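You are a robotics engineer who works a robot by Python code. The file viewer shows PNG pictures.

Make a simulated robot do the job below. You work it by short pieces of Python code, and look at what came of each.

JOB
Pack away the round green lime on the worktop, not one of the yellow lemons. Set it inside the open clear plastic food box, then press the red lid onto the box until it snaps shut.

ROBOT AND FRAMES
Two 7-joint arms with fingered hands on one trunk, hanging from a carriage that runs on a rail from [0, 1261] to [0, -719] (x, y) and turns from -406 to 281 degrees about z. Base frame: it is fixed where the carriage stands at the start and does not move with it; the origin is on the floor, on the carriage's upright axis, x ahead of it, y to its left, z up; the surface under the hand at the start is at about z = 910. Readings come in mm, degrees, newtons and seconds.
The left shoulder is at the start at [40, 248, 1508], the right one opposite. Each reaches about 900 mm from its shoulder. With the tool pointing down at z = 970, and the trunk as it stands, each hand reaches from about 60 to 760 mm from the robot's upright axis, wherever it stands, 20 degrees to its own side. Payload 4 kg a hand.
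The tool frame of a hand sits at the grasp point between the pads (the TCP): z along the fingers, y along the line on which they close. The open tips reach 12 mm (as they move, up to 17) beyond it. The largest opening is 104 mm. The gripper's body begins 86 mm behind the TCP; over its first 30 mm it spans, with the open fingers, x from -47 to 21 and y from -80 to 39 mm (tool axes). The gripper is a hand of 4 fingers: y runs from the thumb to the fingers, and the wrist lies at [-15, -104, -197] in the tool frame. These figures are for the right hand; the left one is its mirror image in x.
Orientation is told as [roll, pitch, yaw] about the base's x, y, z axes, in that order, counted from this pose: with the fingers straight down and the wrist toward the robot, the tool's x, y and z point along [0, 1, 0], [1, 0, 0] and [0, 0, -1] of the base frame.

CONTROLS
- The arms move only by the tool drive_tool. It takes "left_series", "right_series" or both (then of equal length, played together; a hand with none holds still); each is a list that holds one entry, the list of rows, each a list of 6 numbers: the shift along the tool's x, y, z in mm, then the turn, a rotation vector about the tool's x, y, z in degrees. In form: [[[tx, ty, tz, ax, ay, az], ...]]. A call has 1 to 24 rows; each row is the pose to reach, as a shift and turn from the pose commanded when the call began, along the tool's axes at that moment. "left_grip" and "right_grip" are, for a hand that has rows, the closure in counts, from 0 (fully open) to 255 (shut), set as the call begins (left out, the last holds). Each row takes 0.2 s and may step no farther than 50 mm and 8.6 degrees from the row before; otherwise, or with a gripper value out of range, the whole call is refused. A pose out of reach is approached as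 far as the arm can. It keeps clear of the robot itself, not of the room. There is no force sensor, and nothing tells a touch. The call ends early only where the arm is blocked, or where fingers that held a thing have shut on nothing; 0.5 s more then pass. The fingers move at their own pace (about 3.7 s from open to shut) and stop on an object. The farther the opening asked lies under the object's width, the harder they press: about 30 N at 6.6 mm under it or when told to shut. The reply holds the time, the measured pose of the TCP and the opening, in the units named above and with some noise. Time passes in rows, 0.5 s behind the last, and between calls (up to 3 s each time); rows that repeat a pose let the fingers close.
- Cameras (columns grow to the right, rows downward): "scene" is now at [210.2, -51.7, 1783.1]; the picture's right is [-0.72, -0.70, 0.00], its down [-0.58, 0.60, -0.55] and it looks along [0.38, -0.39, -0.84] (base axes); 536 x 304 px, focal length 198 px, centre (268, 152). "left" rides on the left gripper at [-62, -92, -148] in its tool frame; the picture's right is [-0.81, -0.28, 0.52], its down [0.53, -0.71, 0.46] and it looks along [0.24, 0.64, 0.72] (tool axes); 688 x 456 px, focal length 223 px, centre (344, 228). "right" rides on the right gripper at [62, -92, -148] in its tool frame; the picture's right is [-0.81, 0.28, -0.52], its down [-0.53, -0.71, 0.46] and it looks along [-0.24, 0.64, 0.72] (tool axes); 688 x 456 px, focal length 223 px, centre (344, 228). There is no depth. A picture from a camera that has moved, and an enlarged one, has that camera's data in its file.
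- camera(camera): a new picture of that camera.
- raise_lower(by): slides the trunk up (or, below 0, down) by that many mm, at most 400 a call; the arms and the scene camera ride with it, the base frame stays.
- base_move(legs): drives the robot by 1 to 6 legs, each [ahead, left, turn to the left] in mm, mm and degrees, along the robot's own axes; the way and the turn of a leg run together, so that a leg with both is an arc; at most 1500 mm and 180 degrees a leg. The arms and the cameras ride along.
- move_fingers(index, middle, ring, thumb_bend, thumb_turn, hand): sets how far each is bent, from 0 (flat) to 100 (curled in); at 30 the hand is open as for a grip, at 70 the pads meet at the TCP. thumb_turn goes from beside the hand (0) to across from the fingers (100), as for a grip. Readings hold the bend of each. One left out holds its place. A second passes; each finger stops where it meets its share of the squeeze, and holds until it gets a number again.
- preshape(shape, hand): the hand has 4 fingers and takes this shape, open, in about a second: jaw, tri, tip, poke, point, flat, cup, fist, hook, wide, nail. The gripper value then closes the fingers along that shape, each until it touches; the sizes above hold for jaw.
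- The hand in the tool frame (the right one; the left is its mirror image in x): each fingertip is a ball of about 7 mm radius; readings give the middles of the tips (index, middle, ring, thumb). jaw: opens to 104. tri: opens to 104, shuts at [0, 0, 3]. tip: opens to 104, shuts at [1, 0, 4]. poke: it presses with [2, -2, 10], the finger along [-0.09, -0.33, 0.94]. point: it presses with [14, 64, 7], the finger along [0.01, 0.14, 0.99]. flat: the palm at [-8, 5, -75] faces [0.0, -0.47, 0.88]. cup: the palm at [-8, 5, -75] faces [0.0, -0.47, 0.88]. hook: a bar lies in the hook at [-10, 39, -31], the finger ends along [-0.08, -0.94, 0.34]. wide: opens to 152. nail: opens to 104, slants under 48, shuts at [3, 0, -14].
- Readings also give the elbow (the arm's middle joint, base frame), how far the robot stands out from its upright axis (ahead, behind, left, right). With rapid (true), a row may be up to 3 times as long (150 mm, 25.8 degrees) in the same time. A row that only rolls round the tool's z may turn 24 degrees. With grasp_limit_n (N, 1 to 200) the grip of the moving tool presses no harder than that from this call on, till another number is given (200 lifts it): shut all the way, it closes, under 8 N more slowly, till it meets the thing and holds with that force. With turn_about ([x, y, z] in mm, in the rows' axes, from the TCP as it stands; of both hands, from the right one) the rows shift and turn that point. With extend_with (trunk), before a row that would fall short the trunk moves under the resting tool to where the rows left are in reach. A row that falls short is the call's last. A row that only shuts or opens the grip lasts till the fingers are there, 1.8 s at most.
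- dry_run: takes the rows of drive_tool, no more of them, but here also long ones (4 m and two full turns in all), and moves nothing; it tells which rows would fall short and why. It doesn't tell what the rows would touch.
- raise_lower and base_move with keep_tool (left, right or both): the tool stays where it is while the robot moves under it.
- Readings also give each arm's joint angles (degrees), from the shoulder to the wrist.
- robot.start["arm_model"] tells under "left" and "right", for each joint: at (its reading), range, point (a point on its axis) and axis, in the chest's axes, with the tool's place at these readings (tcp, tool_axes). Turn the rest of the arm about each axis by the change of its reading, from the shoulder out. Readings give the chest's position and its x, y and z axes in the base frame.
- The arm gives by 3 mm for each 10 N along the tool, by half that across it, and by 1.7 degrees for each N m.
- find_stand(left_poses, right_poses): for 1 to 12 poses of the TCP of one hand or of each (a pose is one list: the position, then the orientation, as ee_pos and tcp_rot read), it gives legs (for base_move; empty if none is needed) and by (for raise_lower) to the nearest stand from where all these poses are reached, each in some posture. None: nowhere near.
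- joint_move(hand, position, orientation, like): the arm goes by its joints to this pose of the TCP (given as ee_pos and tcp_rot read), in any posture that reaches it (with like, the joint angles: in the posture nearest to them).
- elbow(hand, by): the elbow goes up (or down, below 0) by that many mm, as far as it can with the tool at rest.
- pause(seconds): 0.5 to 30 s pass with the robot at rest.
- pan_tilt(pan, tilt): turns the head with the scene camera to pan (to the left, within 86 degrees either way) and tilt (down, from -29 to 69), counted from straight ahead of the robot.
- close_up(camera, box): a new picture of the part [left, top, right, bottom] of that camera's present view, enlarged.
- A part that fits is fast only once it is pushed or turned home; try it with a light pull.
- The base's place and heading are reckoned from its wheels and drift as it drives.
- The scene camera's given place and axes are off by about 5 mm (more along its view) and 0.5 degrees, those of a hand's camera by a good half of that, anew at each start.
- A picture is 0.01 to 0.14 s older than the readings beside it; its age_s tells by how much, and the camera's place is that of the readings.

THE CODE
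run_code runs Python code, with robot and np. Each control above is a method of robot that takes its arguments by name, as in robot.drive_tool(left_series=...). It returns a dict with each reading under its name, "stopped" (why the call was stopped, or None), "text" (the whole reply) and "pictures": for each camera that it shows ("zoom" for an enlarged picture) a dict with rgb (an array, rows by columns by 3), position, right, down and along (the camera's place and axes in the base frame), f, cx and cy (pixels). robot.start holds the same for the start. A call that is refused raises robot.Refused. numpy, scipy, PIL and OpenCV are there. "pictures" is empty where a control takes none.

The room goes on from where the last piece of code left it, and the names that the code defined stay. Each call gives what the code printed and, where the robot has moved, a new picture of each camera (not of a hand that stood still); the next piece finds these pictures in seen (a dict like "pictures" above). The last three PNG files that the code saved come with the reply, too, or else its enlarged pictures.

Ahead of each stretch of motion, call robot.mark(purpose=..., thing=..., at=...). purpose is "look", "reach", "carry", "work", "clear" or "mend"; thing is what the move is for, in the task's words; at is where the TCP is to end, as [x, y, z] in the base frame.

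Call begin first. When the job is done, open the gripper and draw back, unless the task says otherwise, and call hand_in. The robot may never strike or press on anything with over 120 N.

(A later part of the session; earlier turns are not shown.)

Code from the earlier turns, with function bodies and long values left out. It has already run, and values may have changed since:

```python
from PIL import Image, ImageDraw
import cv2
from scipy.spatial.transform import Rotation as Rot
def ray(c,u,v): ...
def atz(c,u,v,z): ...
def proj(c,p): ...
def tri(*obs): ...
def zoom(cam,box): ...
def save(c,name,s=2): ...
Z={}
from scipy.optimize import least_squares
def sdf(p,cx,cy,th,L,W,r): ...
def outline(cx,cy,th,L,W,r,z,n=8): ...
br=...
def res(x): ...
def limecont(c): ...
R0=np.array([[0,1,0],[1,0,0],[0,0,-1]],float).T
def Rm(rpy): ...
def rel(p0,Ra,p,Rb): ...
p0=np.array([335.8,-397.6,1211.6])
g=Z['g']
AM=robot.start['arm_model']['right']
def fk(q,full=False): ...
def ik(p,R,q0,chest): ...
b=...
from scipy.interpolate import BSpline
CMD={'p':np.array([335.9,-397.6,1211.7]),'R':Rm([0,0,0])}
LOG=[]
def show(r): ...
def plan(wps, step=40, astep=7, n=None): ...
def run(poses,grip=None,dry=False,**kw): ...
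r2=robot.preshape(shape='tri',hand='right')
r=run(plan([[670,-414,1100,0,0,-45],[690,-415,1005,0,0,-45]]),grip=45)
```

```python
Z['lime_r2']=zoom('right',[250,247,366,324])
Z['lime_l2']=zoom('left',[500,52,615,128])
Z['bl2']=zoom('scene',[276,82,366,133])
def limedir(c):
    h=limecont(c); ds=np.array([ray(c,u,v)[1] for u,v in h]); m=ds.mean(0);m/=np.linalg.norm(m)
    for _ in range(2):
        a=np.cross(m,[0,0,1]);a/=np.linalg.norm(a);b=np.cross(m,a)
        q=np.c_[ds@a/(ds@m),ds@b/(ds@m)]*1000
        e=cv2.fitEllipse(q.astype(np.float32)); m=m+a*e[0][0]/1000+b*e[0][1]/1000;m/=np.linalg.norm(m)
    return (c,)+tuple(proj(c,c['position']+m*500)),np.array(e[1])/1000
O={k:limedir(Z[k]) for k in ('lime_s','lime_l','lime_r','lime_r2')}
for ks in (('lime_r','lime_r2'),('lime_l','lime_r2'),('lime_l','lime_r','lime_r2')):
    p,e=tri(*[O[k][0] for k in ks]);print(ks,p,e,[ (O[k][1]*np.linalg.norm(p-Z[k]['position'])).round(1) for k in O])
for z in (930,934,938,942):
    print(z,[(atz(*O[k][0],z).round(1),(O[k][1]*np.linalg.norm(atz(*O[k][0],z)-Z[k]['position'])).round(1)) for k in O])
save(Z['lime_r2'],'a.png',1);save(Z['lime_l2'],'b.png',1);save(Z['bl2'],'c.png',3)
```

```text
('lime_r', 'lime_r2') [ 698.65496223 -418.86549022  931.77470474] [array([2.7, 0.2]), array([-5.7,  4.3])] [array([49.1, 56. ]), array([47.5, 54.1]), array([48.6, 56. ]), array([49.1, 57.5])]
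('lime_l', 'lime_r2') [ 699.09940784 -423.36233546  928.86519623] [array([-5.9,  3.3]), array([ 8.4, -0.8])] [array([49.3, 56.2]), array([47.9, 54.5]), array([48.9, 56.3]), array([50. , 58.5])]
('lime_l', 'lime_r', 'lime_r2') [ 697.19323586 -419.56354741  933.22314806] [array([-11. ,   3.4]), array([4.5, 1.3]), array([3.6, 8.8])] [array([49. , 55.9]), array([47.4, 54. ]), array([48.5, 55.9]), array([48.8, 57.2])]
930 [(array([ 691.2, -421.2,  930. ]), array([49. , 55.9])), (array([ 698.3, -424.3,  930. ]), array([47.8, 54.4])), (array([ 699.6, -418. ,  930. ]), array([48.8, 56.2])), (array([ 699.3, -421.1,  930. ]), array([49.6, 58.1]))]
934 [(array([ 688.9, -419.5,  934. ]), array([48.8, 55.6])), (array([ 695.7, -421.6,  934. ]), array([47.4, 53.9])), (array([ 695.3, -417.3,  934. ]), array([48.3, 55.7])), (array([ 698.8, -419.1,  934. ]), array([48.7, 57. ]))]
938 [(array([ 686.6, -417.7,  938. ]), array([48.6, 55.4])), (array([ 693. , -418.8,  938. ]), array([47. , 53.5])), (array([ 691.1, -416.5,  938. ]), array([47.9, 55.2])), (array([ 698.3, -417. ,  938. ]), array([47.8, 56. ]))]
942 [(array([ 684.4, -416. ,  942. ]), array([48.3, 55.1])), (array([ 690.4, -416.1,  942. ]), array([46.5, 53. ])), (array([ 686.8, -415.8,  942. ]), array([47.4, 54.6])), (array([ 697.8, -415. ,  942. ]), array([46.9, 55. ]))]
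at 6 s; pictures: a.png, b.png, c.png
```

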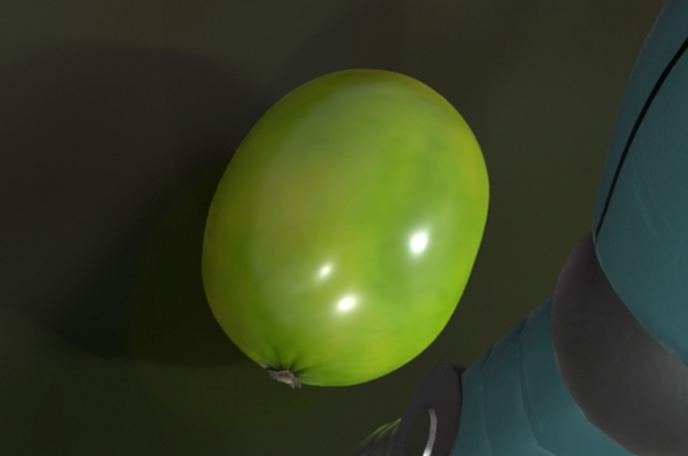

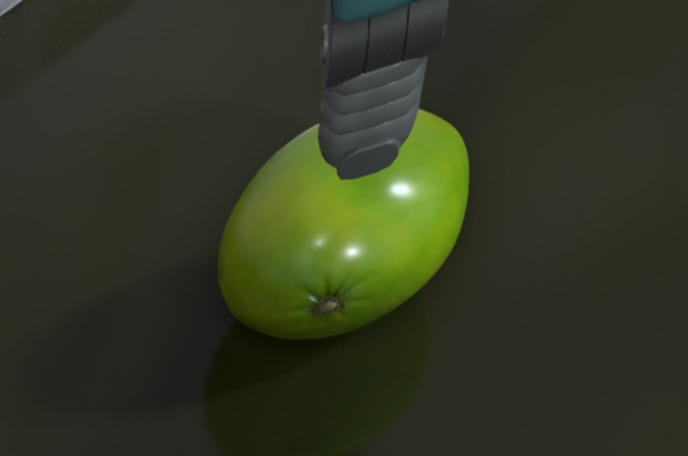

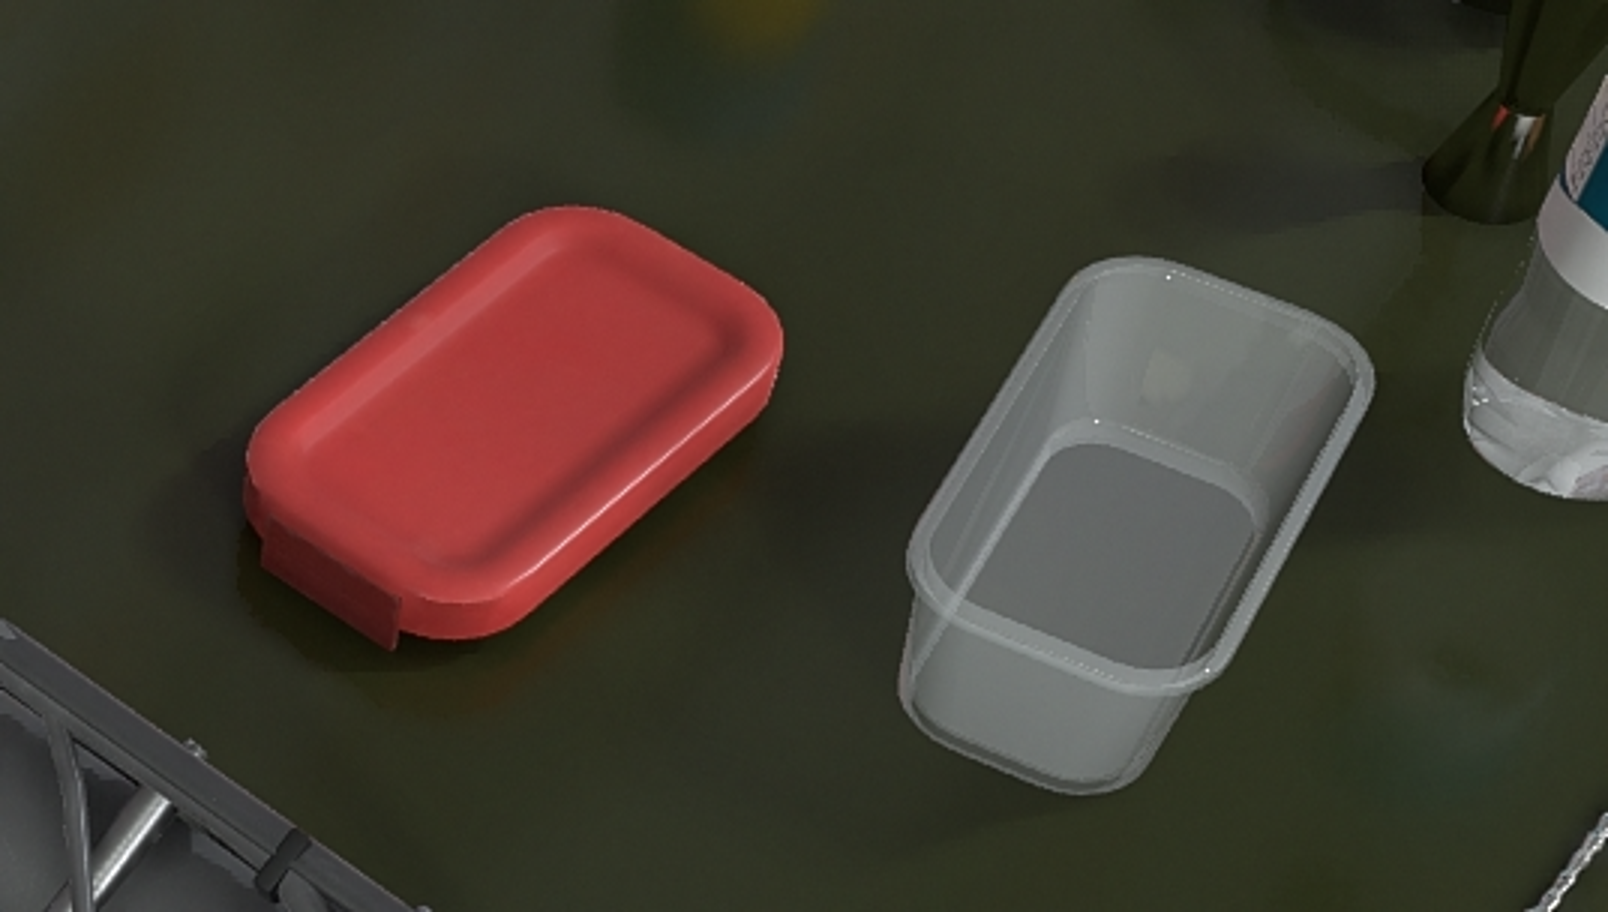

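```python
def tips(r): return np.array(r['right_ee_pos'])+np.array(r['right_fingertips'])@Rm(r['right_tcp_rot']).T
def draw(c,name,s=2,balls=(),lines=(),gam=1.0):
    a=(255*(c['rgb']/255.)**gam).astype(np.uint8)
    im=Image.fromarray(a); im=im.resize((im.width*s,im.height*s),Image.BICUBIC);d=ImageDraw.Draw(im)
    for p,rad in balls:
        m=p-c['position'];m/=np.linalg.norm(m);a=np.cross(m,[0.1,0,1]);a/=np.linalg.norm(a);b=np.cross(m,a)
        t=np.linspace(0,2*np.pi,40)[:,None];d.line([tuple(x) for x in proj(c,p+rad*(a*np.cos(t)+b*np.sin(t)))*s],fill=(255,0,255))
    cols=[(0,255,255),(255,255,0),(0,255,0),(255,0,255),(255,255,255)]
    for i,l in enumerate(lines): d.line([tuple(x) for x in proj(c,l)*s],fill=cols[i%5])
    im.save(name)
T=tips(LOG[-1])
Z['t_r']=zoom('right',[240,200,460,350]);Z['t_l']=zoom('left',[500,0,650,100]);Z['t_s']=zoom('scene',[205,95,295,146])
for k in ('t_r','t_l','t_s'): draw(Z[k],k+'.png',2,balls=[(t,7) for t in T[[0,1,3]]])
```

```text
at 6 s; pictures: t_r.png, t_l.png, t_s.png
```

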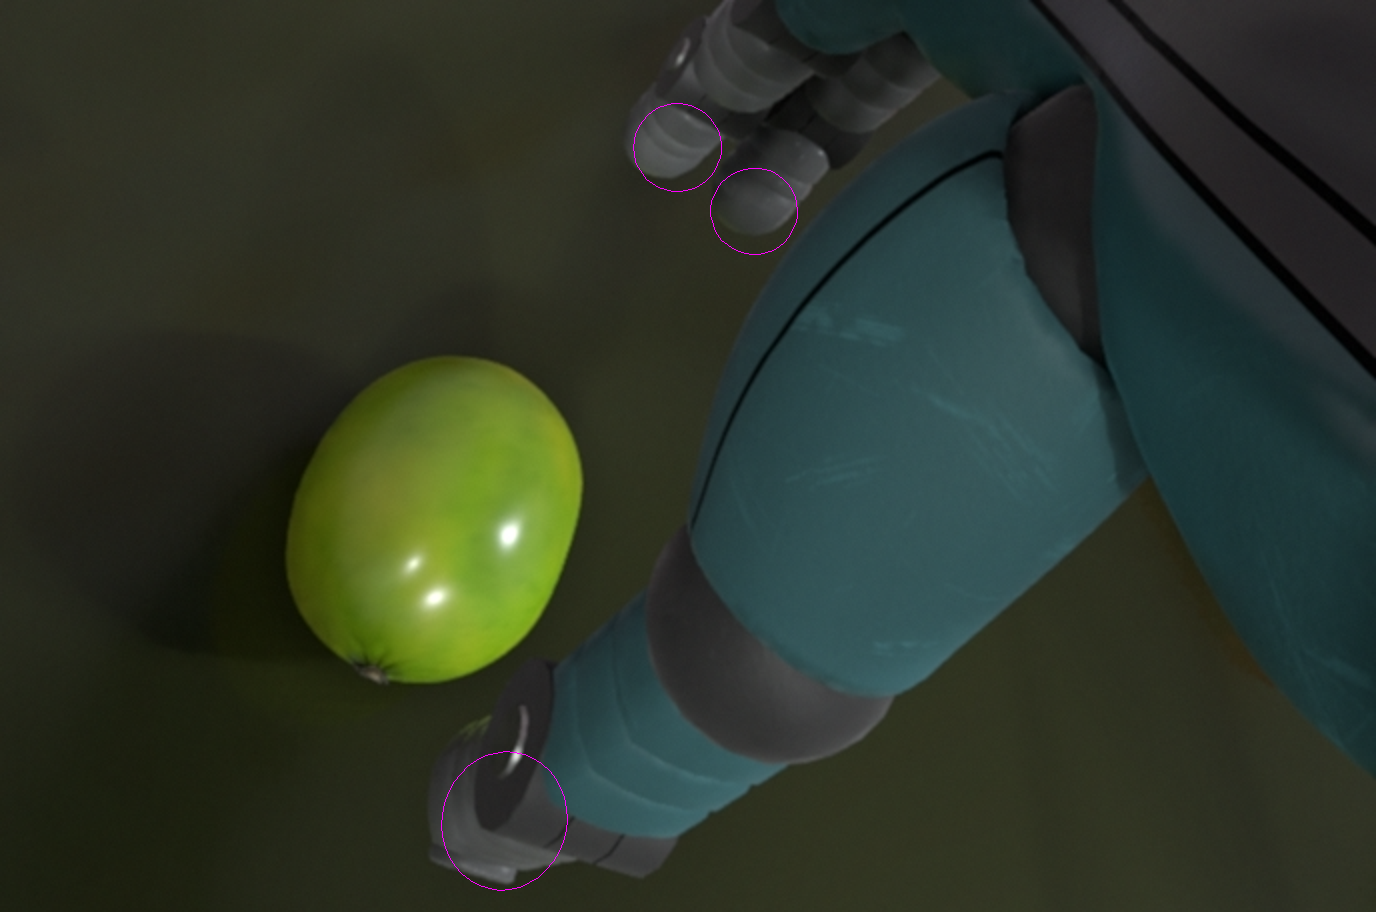

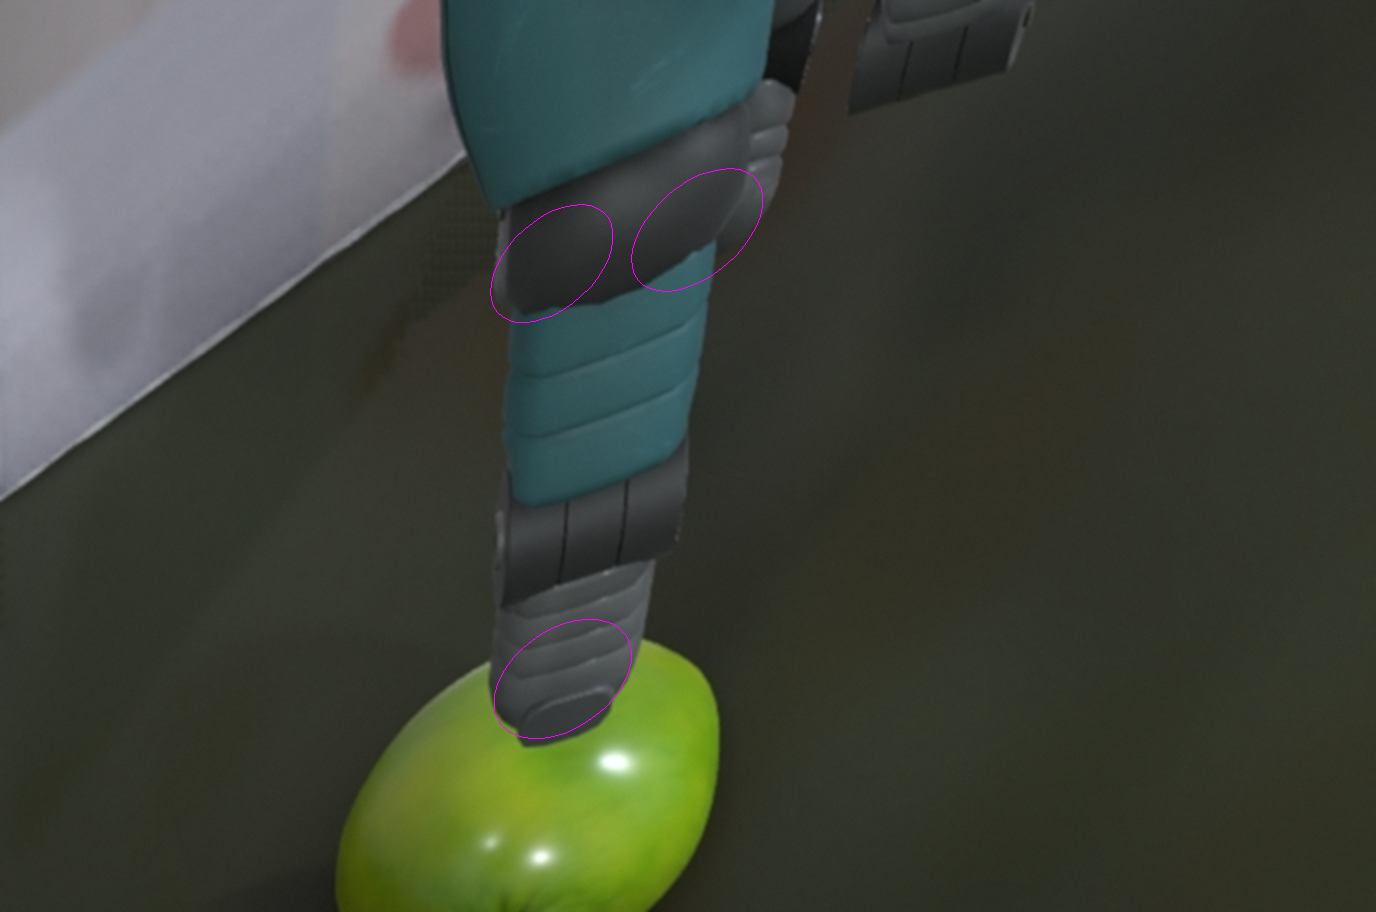

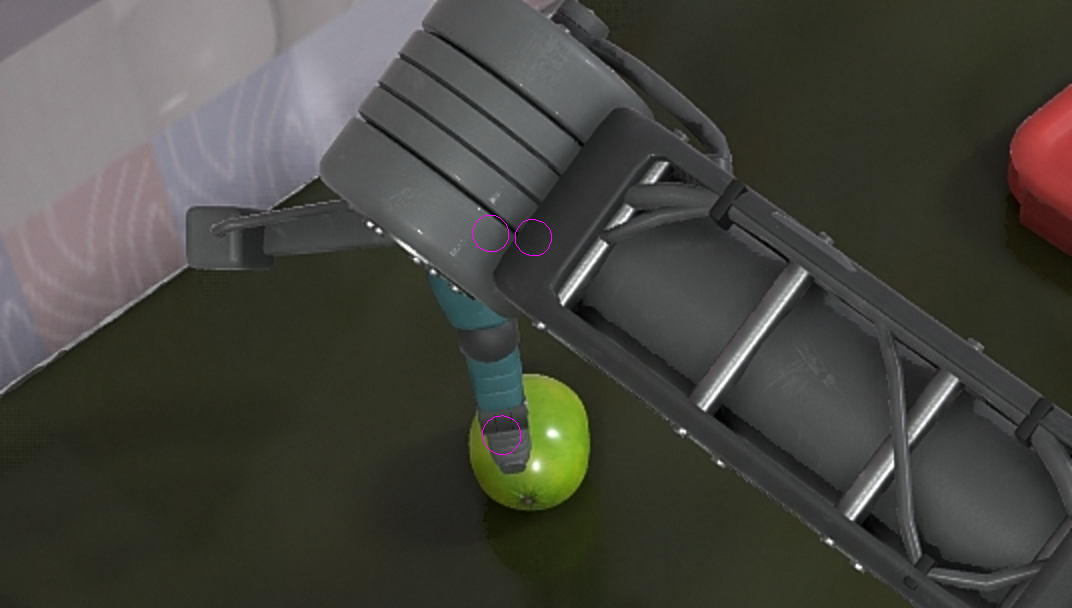

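```python
robot.mark(purpose='reach',thing='green lime',at=[696.5,-420.5,937.5])
r=run(plan([[696.3,-420.5,975,0,0,-45],[696.3,-420.5,937.5,0,0,-45]],step=25))
here=[696.3,-420.5,937.5,0,0,-45]
r=run([here],grip=255,grasp_limit_n=15)
```

```text
{'stopped': None, 'clock': 7.2, 'right_ee_pos': [696.7, -420.2, 935.4], 'right_tcp_rot': [0.0, 0.0, -44.9], 'right_grip_width': 85.6, 'right_bend': [37.0, 37.0, 95.0, 38.0, 98.0], 'right_fingertips': [[8.4, 51.0, 3.4], [-8.1, 49.6, 4.4], [-24.3, -7.2, -55.2], [-0.2, -50.1, 3.0]], 'right_joint angles': [40.7, 19.8, -19.4, 49.4, -1.9, -62.1, 54.2], 'chest position': [-0.6, -0.7, 1397.5], 'robot x, y, heading': [1.8, 5.9, 0.1]}
{'stopped': None, 'clock': 10.1, 'right_ee_pos': [696.5, -420.2, 935.6], 'right_tcp_rot': [0.0, 0.1, -44.9], 'right_grip_width': 46.3, 'right_bend': [54.0, 55.0, 98.0, 50.0, 100.0], 'right_fingertips': [[10.1, 27.2, 4.6], [-9.2, 26.7, 3.9], [-25.1, -8.0, -59.5], [0.6, -36.9, 2.4]], 'right_joint angles': [40.6, 19.8, -19.4, 49.5, -1.9, -62.2, 54.2], 'chest position': [-0.6, -0.7, 1397.5], 'robot x, y, heading': [1.8, 5.9, 0.1]}
at 10 s; pictures: scene, right
```

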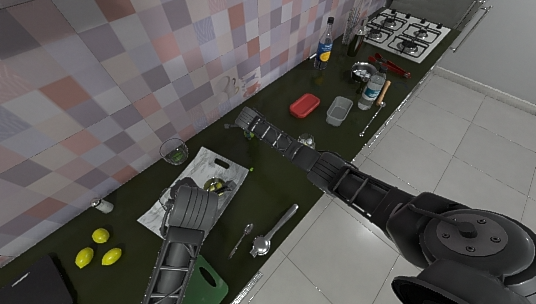

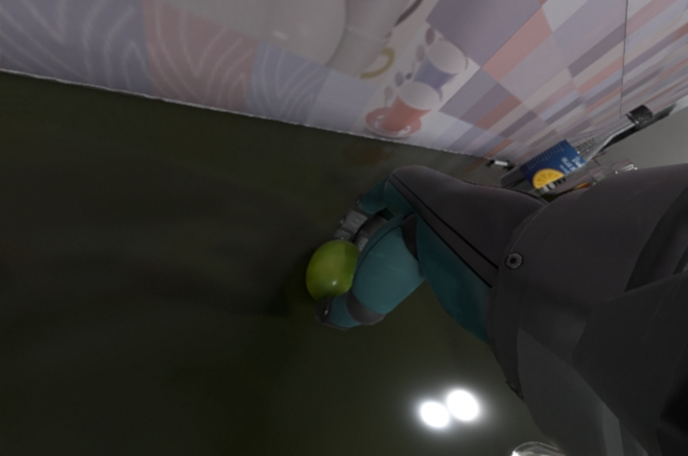

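```python
T=tips(LOG[-1])
Z['g_r']=zoom('right',[260,200,460,340]);Z['g_l']=zoom('left',[490,30,640,130]);Z['g_s']=zoom('scene',[270,100,360,160])
for k in ('g_r','g_l','g_s'): draw(Z[k],k+'.png',1,balls=[(t,7) for t in T[[0,1,3]]])
```

```text
at 10 s; pictures: g_r.png, g_l.png, g_s.png
```

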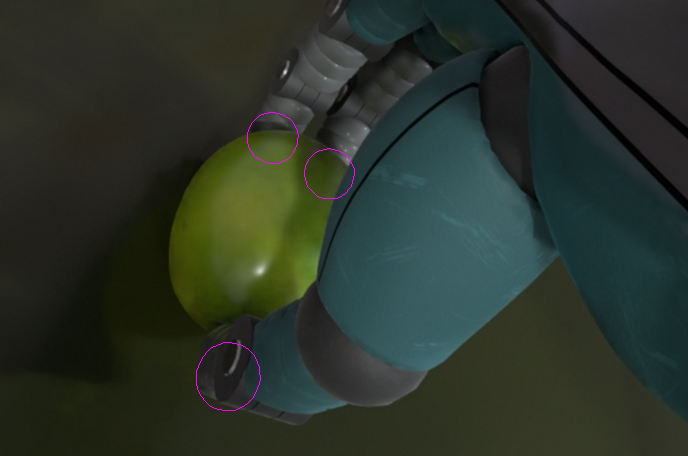

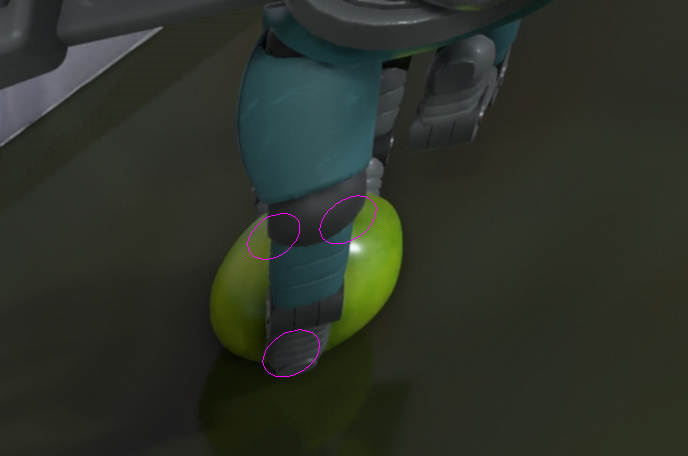

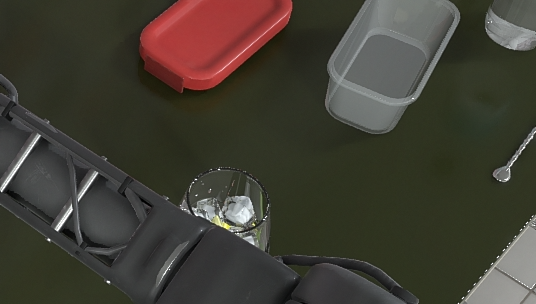

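```python
robot.mark(purpose='carry',thing='green lime',at=[462,-815,942])
r=run(plan([[696,-420.5,985,0,0,-45],[680,-428,1045,0,0,-48]],step=35))
pa=np.array(r['right_ee_pos']);ba=np.array(r['robot x, y, heading'])
if r['stopped'] is None and r['right_grip_width']>38:
    r=robot.base_move(legs=[[0,-350,0]]);show(r)
    CMD['p']=CMD['p']+np.r_[(np.array(r['robot x, y, heading'])-ba)[:2],0];print(CMD['p'])
```

```text
{'stopped': None, 'clock': 11.6, 'right_ee_pos': [680.6, -427.4, 1043.4], 'right_tcp_rot': [0.2, -0.3, -48.1], 'right_grip_width': 44.2, 'right_bend': [55.0, 55.0, 100.0, 52.0, 100.0], 'right_fingertips': [[9.4, 26.3, 3.4], [-9.2, 26.7, 3.9], [-25.6, -3.3, -65.8], [-0.5, -36.3, 3.3]], 'right_joint angles': [39.1, 25.3, -16.9, 69.5, 1.3, -80.3, 52.9], 'chest position': [-0.7, -0.6, 1397.6], 'robot x, y, heading': [1.8, 5.9, 0.1]}
{'stopped': None, 'clock': 14.1, 'right_ee_pos': [679.2, -780.9, 1044.4], 'right_tcp_rot': [0.0, -0.2, -48.2], 'right_grip_width': 44.2, 'right_bend': [55.0, 55.0, 100.0, 52.0, 100.0], 'right_fingertips': [[9.4, 26.3, 3.4], [-9.2, 26.7, 3.9], [-25.6, -3.3, -65.8], [-0.5, -36.3, 3.3]], 'right_joint angles': [39.1, 25.2, -17.0, 69.4, 1.3, -80.3, 52.9], 'chest position': [0.3, -351.7, 1397.8], 'robot x, y, heading': [-1.5, -348.2, -0.1]}
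[ 676.7 -782.1 1045. ]
at 14 s; pictures: scene, right, left
```

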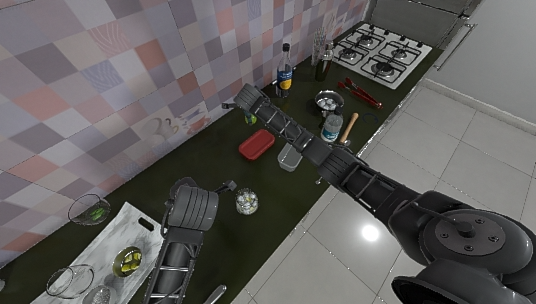

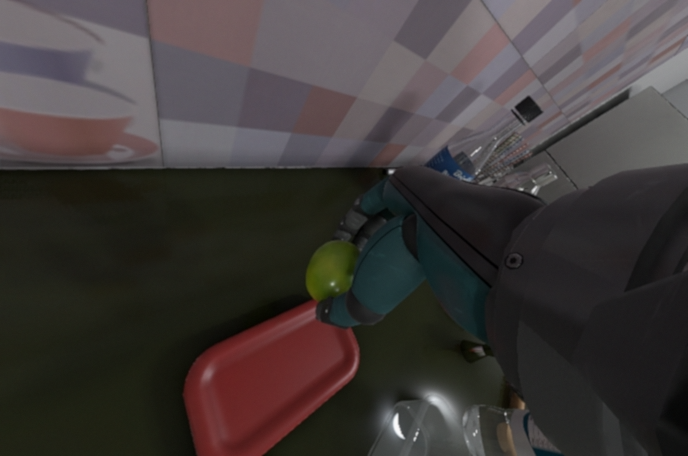

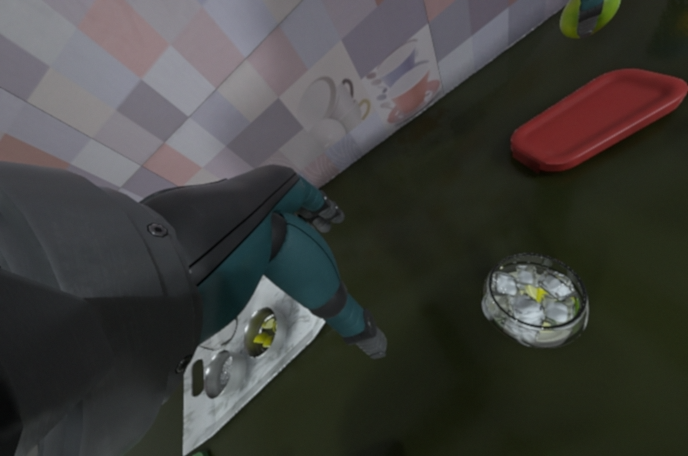

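```python
Z['s3']=zoom('scene',[229,124,319,175]);Z['r3']=zoom('right',[165,285,425,456]);Z['l3']=zoom('left',[498,55,688,181]);Z['r3b']=zoom('right',[350,370,480,456])
R3=LOG[-1]
save(Z['s3'],'a.png',3);save(Z['r3'],'b.png',2);save(Z['l3'],'c.png',2)
```

```text
at 14 s; pictures: a.png, b.png, c.png
```

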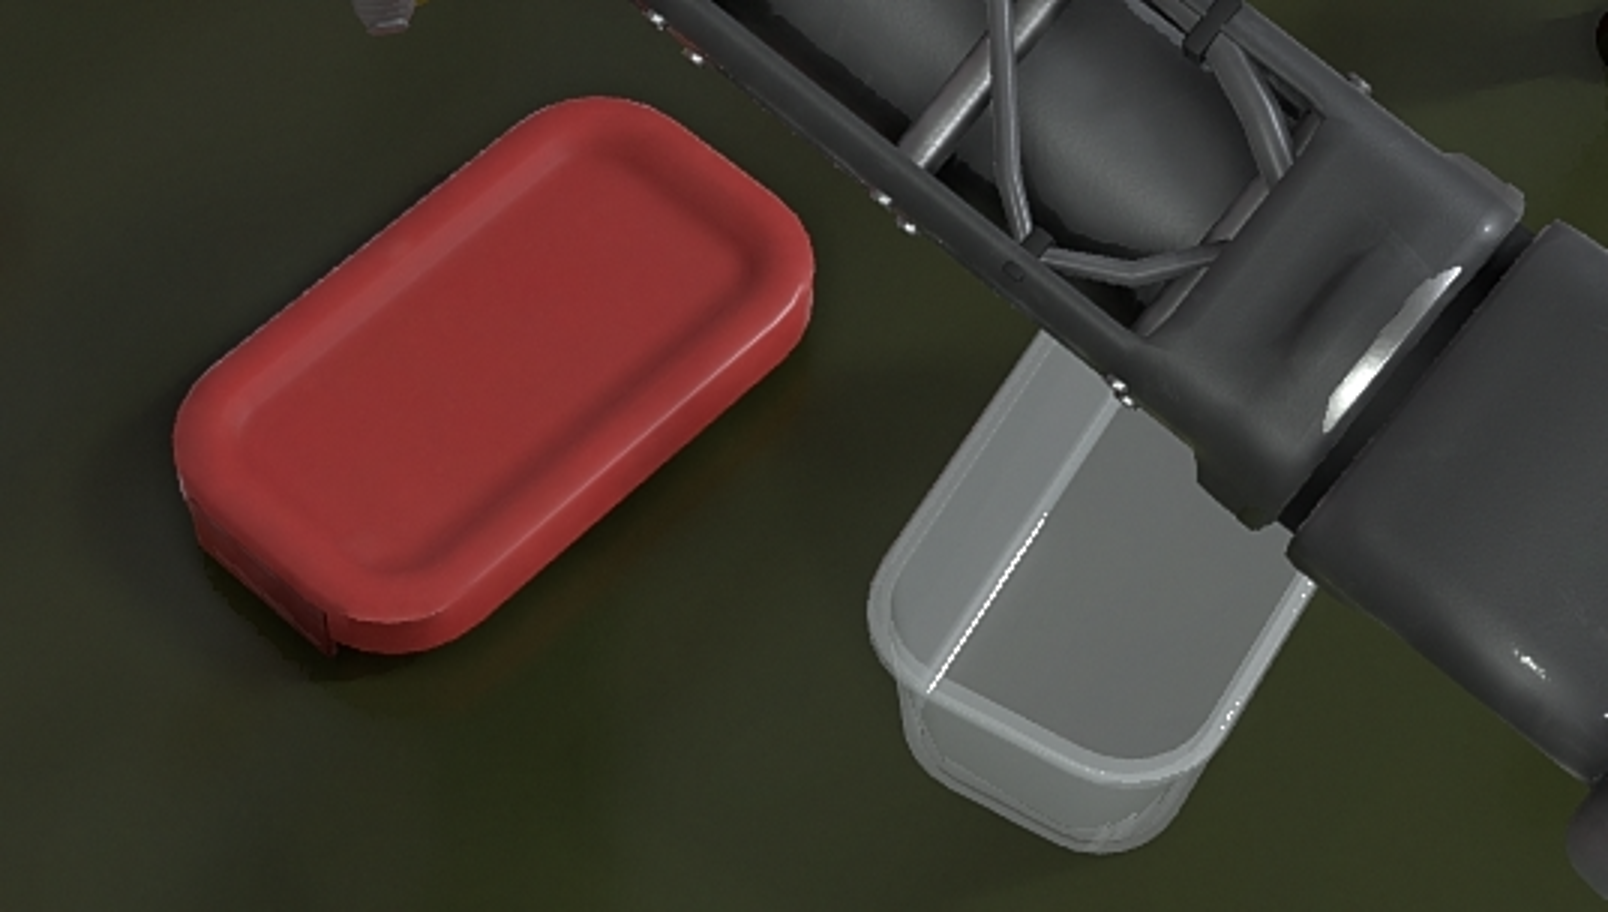

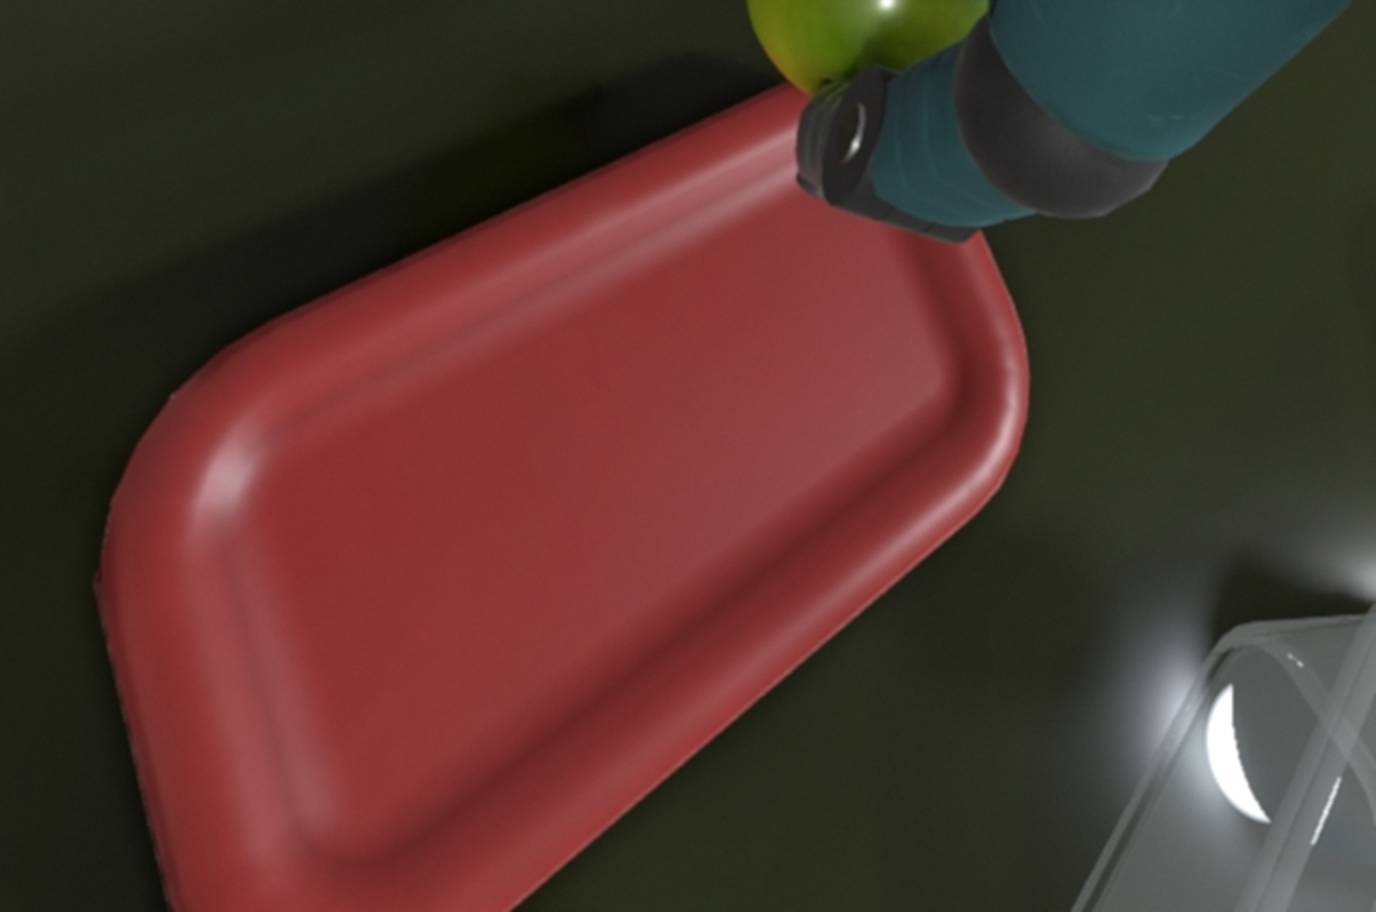

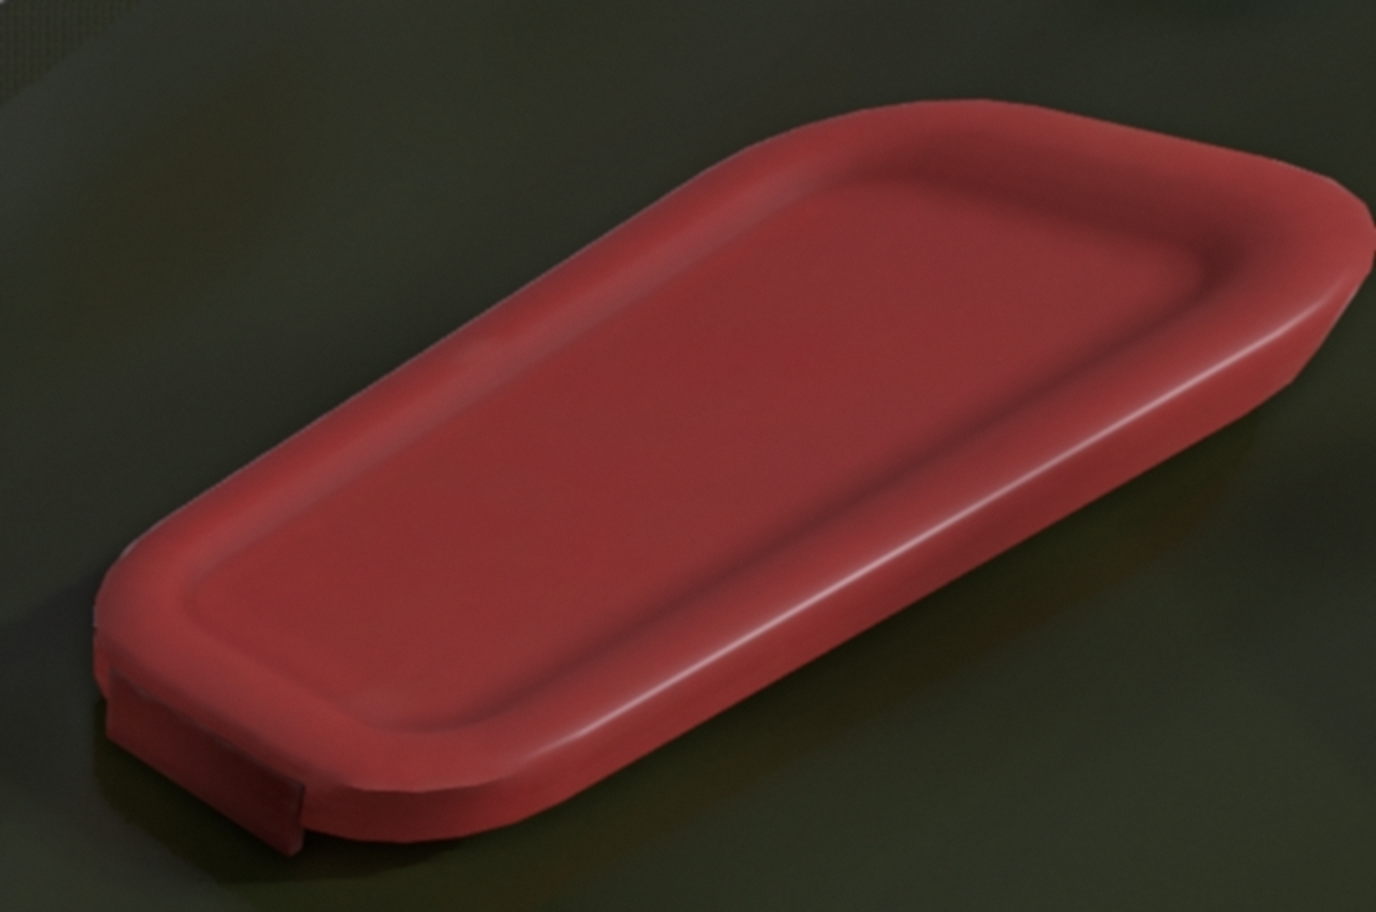

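```python
def redpts(c,excl=(),stepn=6,thr=22):
    im=cv2.GaussianBlur(c['rgb'].astype(np.float32),(0,0),0.8)
    d=cv2.resize(im[...,0]-im[...,1],None,fx=3,fy=3,interpolation=cv2.INTER_CUBIC)
    m=(d>thr).astype(np.uint8)
    cs,_=cv2.findContours(m,cv2.RETR_EXTERNAL,cv2.CHAIN_APPROX_NONE)
    p=np.vstack([x[:,0,:] for x in cs if cv2.contourArea(x)>3000])[::stepn*3];p=(p+0.5)/3
    H,W=c['rgb'].shape[:2];ok=(p[:,0]>2)&(p[:,0]<W-2)&(p[:,1]>2)&(p[:,1]<H-2)
    for l,t,r_,b in excl: ok&=~((p[:,0]>l)&(p[:,0]<r_)&(p[:,1]>t)&(p[:,1]<b))
    return p[ok]
def rays(c,p):
    d=c['along']+np.outer((p[:,0]-c['cx'])/c['f'],c['right'])+np.outer((p[:,1]-c['cy'])/c['f'],c['down'])
    return c['position'],d/np.linalg.norm(d,axis=1)[:,None]
def sil(c,p,x,zb,zt):
    o,d=rays(c,p);zs=np.linspace(zb,zt,9)
    q=o+d[None]*((zs[:,None]-o[2])/d[None,:,2])[...,None]
    return sdf(q,*x).min(0)
LP={'r3':redpts(Z['r3'],[(390,30,495,125),(30,275,110,456)],thr=35),'l3':redpts(Z['l3'],[(40,345,156,440)],thr=35),'s3':redpts(Z['s3'],[(58,168,116,222)],thr=40)}
def res(x): return np.concatenate([sil(Z[k],LP[k],x[:6],x[6],x[7]) for k in ('r3','l3')])
s=least_squares(res,[625,-760,0,172,95,28,914,928],loss='soft_l1');print(s.x.round(1),s.fun.std())
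lid=s.x
for k in LP:
  for zt in (926,930):
    s=least_squares(lambda x:sil(Z[k],LP[k],x[:6],zt-13,zt),lid[:6],loss='soft_l1');print(k,zt,s.x.round(1),s.fun.std().round(2))
b3=np.array([(1040,335),(980,420),(920,505),(880,565),(867,610),(880,660),(915,693),(1000,738),(1075,778),(1130,786),(1185,775),(1222,745),(1270,668),(1313,598)])/3
for z in (972,976,980):
    s=least_squares(lambda x:sil(Z['s3'],b3,[x[0],x[1],x[2],165,x[3],x[4]],z-3,z),[455,-810,12,89,25]);print(z,s.x.round(1),s.fun.std().round(2))
np.set_printoptions(suppress=True)
```

```text
[ 6.213e+02 -7.532e+02  1.000e-01  1.709e+02  9.740e+01  3.070e+01
  9.197e+02  9.351e+02] 0.5176831459275553
r3 926 [ 6.199e+02 -7.546e+02  1.000e-01  1.750e+02  1.008e+02  3.080e+01] 0.08
r3 930 [ 6.205e+02 -7.533e+02  1.000e-01  1.723e+02  9.920e+01  3.030e+01] 0.08
l3 926 [ 6.265e+02 -7.607e+02  4.000e-01  1.767e+02  1.014e+02  3.220e+01] 0.25
l3 930 [ 6.239e+02 -7.573e+02  4.000e-01  1.745e+02  1.002e+02  3.180e+01] 0.24
s3 926 [ 6.181e+02 -7.535e+02  6.000e-01  1.723e+02  9.930e+01  3.110e+01] 0.22
s3 930 [ 6.159e+02 -7.516e+02  6.000e-01  1.713e+02  9.870e+01  3.090e+01] 0.22
972 [ 452.8 -816.3   12.    90.    26.9] 0.25
976 [ 451.5 -814.4   12.    89.5   26.7] 0.25
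980 [ 450.3 -812.5   12.    89.    26.6] 0.25
at 14 s; pictures: none, as the robot has not moved
```

```python
CMD['p']=np.array([679.0,-780.8,1045.5]);CMD['R']=Rm([0,0,-48.1])
robot.mark(purpose='carry',thing='green lime',at=[460,-815,940])
pl_=plan([[475,-813,1048,0,0,-78],[460,-815,1018,0,0,-78]],step=35)
run(pl_,dry=True)
r=run(pl_)
```

```text
every row is in reach
right fingertips at the last pose, as now bent (base frame): [[474.0, -837.0, 1011.0], [457.0, -842.0, 1011.0], [434.0, -815.0, 1081.0], [452.0, -778.0, 1012.0]]
{'stopped': None, 'clock': 16.4, 'right_ee_pos': [459.5, -813.4, 1014.9], 'right_tcp_rot': [0.6, 0.0, -78.0], 'right_grip_width': 44.2, 'right_bend': [55.0, 55.0, 100.0, 52.0, 100.0], 'right_fingertips': [[9.4, 26.3, 3.4], [-9.1, 26.1, 3.8], [-25.6, -3.3, -65.8], [-0.5, -36.3, 3.3]], 'right_joint angles': [3.1, 30.3, -0.9, 109.5, -6.1, -104.3, 77.6], 'chest position': [0.3, -352.1, 1398.2], 'robot x, y, heading': [-1.5, -348.7, -0.1]}
at 16 s; pictures: scene, right
```

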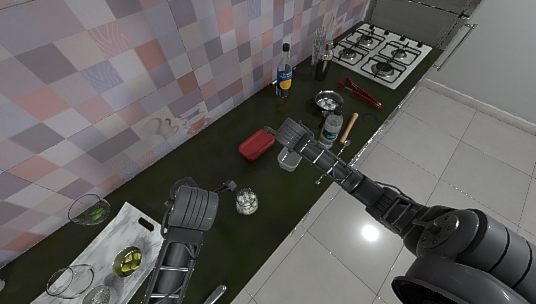

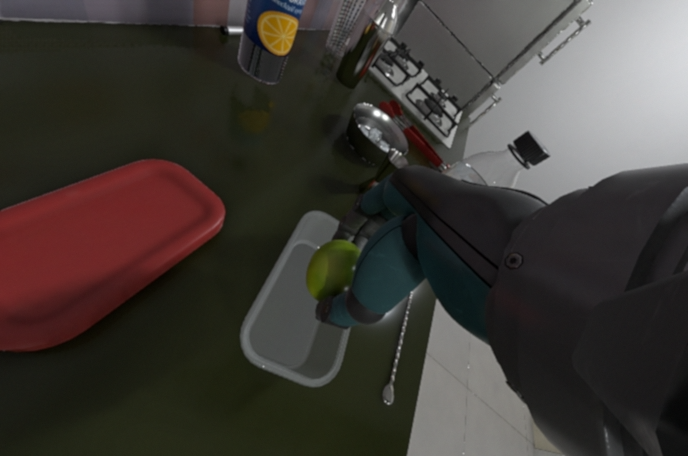

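```python
R4=LOG[-1]
Z['r4']=zoom('right',[165,200,460,396]);Z['r4l']=zoom('right',[0,145,330,364]);Z['s4']=zoom('scene',[229,124,319,175])
draw(Z['r4'],'a.png',2,lines=[outline(456.5,-815.5,12,165,89.5,26.5,976)],gam=0.8)
draw(Z['s4'],'b.png',3)
LP['r4l']=redpts(Z['r4l'],thr=25)
for zt in (926,930,934):
    s=least_squares(lambda x:sil(Z['r4l'],LP['r4l'],x[:6],zt-13,zt),lid[:6],loss='soft_l1');print(zt,s.x.round(1),s.fun.std().round(2))
```

```text
926 [ 624.  -753.8    0.2  175.2  101.5   31.5] 0.14
930 [ 622.  -753.1    0.2  172.2   99.7   31. ] 0.14
934 [ 619.9 -752.4    0.2  169.3   97.9   30.4] 0.13
at 16 s; pictures: a.png, b.png
```

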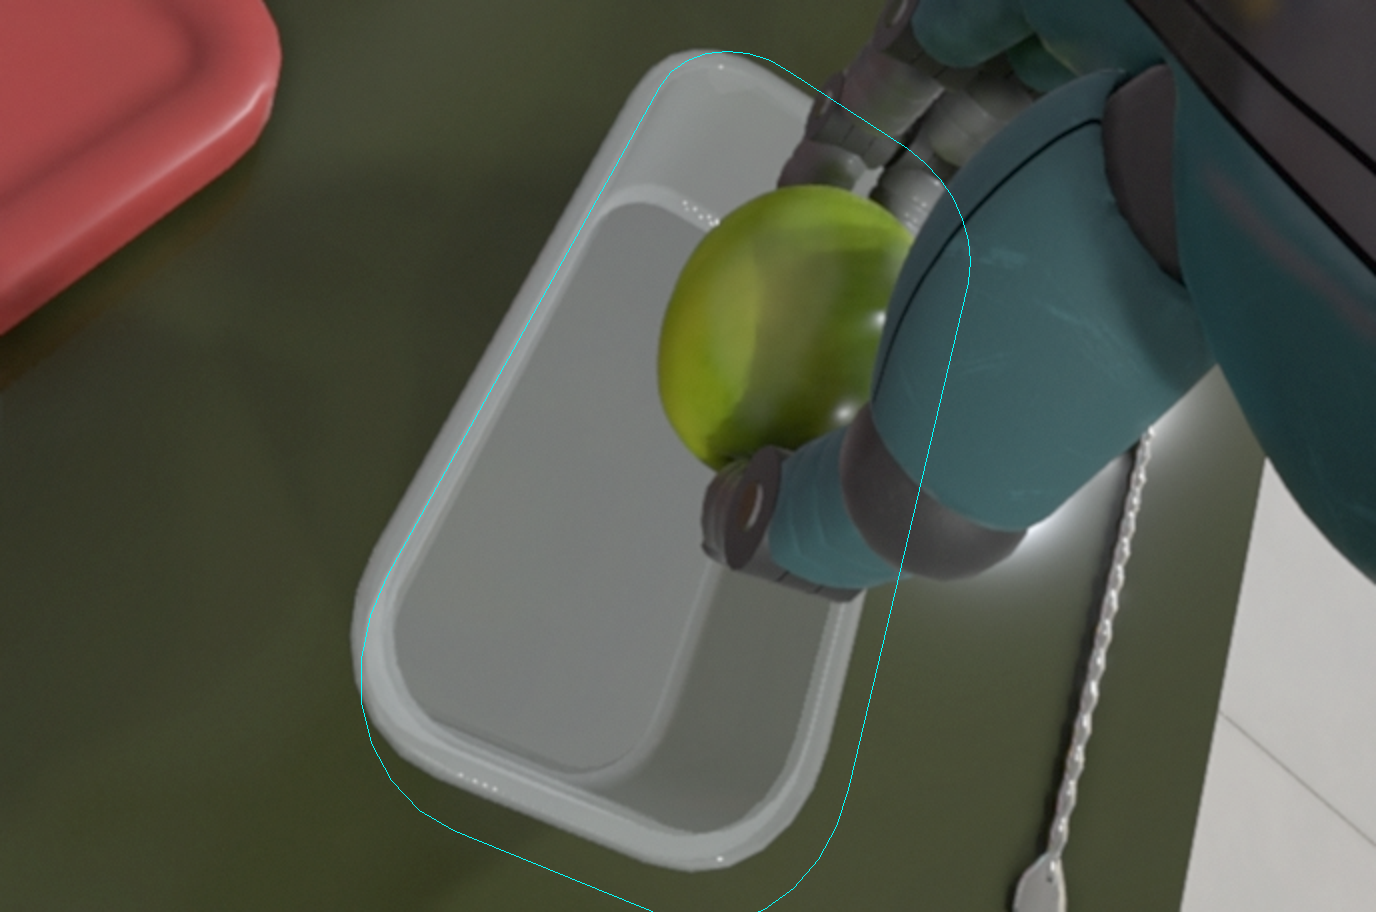

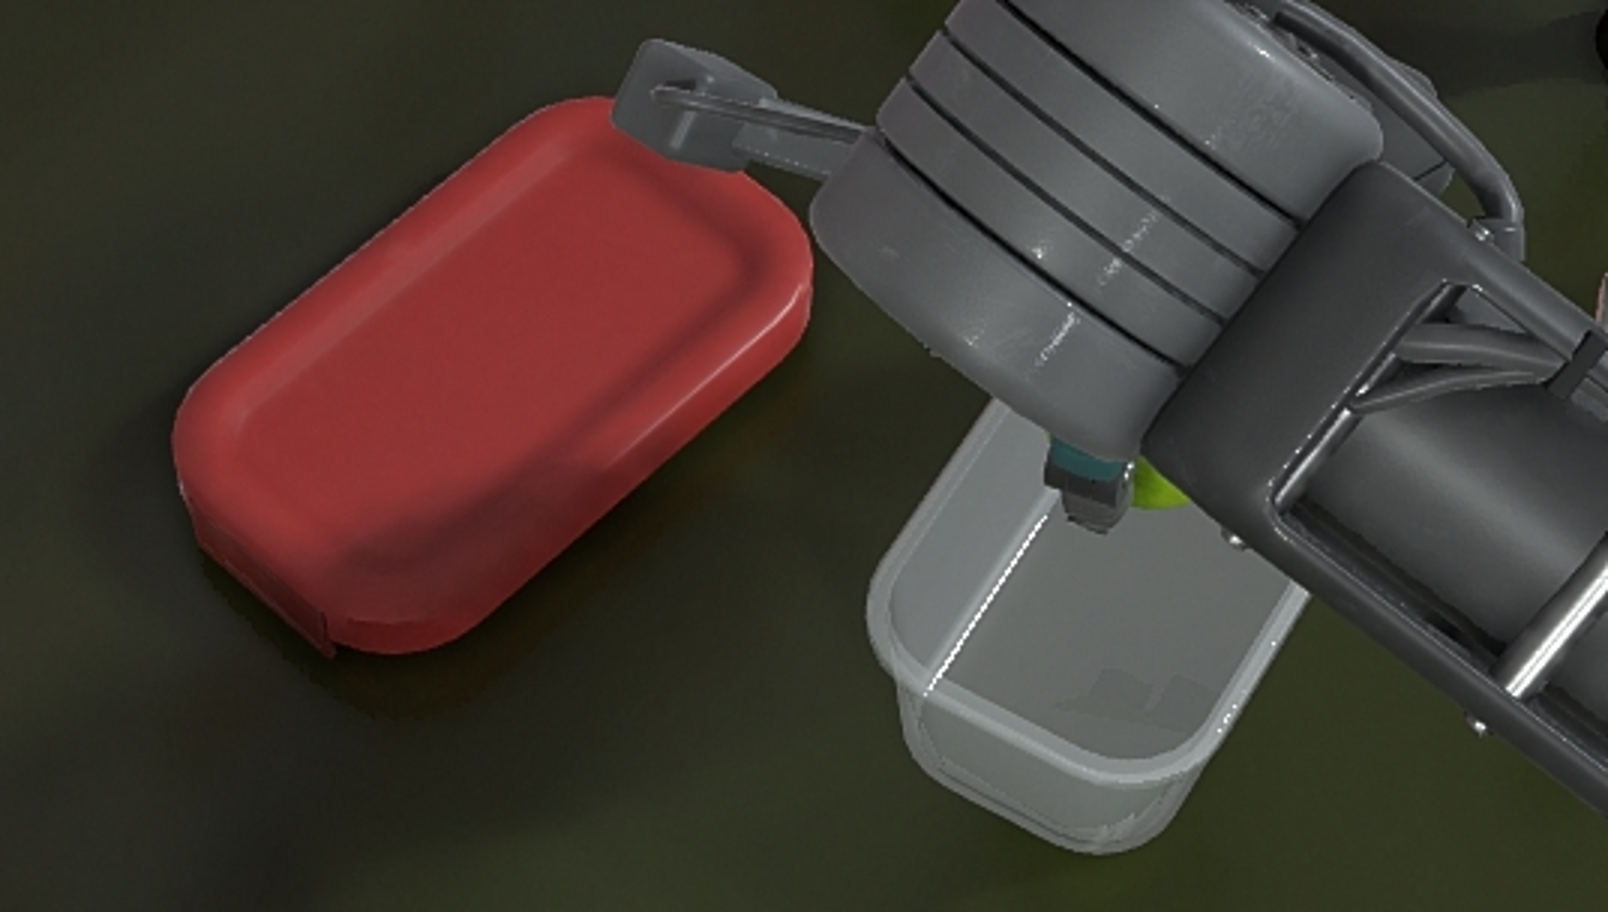

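```python
b4=np.array([(810,99),(770,73),(740,56),(700,48),(665,56),(635,90),(560,222),(470,382),(380,545),(358,590),(351,645),(366,708),(410,760),(500,803),(630,858),(690,871),(745,865),(795,830),(824,765),(845,680),(862,605)])/2
for z in (964,968,972,976,980):
    s=least_squares(lambda x:sil(Z['r4'],b4,x,z-3,z),[455,-810,12,165,89,25]);print(z,s.x.round(1),s.fun.std().round(2))
    L=s.x[3]
    s=least_squares(lambda x:sil(Z['s3'],b3,[x[0],x[1],x[2],L,x[3],x[4]],z-3,z),[455,-810,12,89,25]);print('    scene',s.x.round(1),s.fun.std().round(2))
    s=least_squares(lambda x:sil(Z['boxr'],br,x,z-3,z),[455,-810,12,165,89,25]);print('    r0',s.x.round(1),s.fun.std().round(2))
print(Z['r4']['position'],Z['r4l']['position'],seen['right']['position'],Z['r4']['along'],Z['r4l']['along'])
print(np.array(R4['right_ee_pos'])+Rm(R4['right_tcp_rot'])@[62,-92,-148])
```

```text
964 [ 459.3 -821.9   12.7  165.4   92.3   24.8] 0.24
    scene [ 455.4 -820.3   12.    91.1   27.2] 0.25
    r0 [ 466.  -822.6   12.6  165.8   91.3   26.1] 0.17
968 [ 460.1 -819.7   12.7  162.1   90.4   24.3] 0.24
    scene [ 453.8 -816.8   12.    90.5   27.1] 0.25
    r0 [ 463.7 -817.7   12.6  164.1   90.4   25.9] 0.16
972 [ 460.9 -817.5   12.7  158.7   88.6   23.8] 0.23
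    scene [ 452.2 -813.3   12.    90.    26.9] 0.25
    r0 [ 461.5 -812.8   12.6  162.4   89.5   25.6] 0.16
976 [ 461.7 -815.3   12.7  155.4   86.7   23.3] 0.23
    scene [ 450.5 -809.7   12.    89.5   26.7] 0.25
    r0 [ 459.2 -807.9   12.6  160.7   88.5   25.3] 0.16
980 [ 462.5 -813.1   12.7  152.1   84.8   22.8] 0.22
    scene [ 448.9 -806.2   12.    89.    26.6] 0.25
    r0 [ 457.  -803.    12.6  159.    87.6   25.1] 0.16
[ 499.3 -712.1 1162.7] [ 499.3 -712.1 1162.7] [ 499.3 -712.1 1162.7] [-0.0987 -0.6816 -0.725 ] [-0.0987 -0.6816 -0.725 ]
[ 499.4979938  -710.84282924 1163.54113568]
at 16 s; pictures: none, as the robot has not moved
```

```python
robot.mark(purpose='carry',thing='green lime',at=[461.5,-821,939.5])
here=[462,-822,941.5,0,0,-77.5]
r=run(plan([[462,-822,995,0,0,-77.5],here],step=20))
Z['r5']=zoom('right',[140,150,500,456]);save(Z['r5'],'a.png',2);R5=r
Z['r5l']=zoom('right',[0,60,300,260])
```

```text
{'stopped': None, 'clock': 17.9, 'right_ee_pos': [463.2, -820.9, 939.4], 'right_tcp_rot': [0.4, -0.1, -77.5], 'right_grip_width': 44.1, 'right_bend': [55.0, 55.0, 100.0, 52.0, 100.0], 'right_fingertips': [[9.4, 26.3, 3.4], [-9.1, 25.7, 3.2], [-25.6, -3.3, -65.8], [-0.5, -36.3, 3.3]], 'right_joint angles': [0.9, 28.8, -3.3, 100.2, -7.9, -93.4, 81.4], 'chest position': [0.4, -352.1, 1397.3], 'robot x, y, heading': [-1.5, -348.7, -0.1]}
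at 18 s; pictures: scene, right, a.png
```

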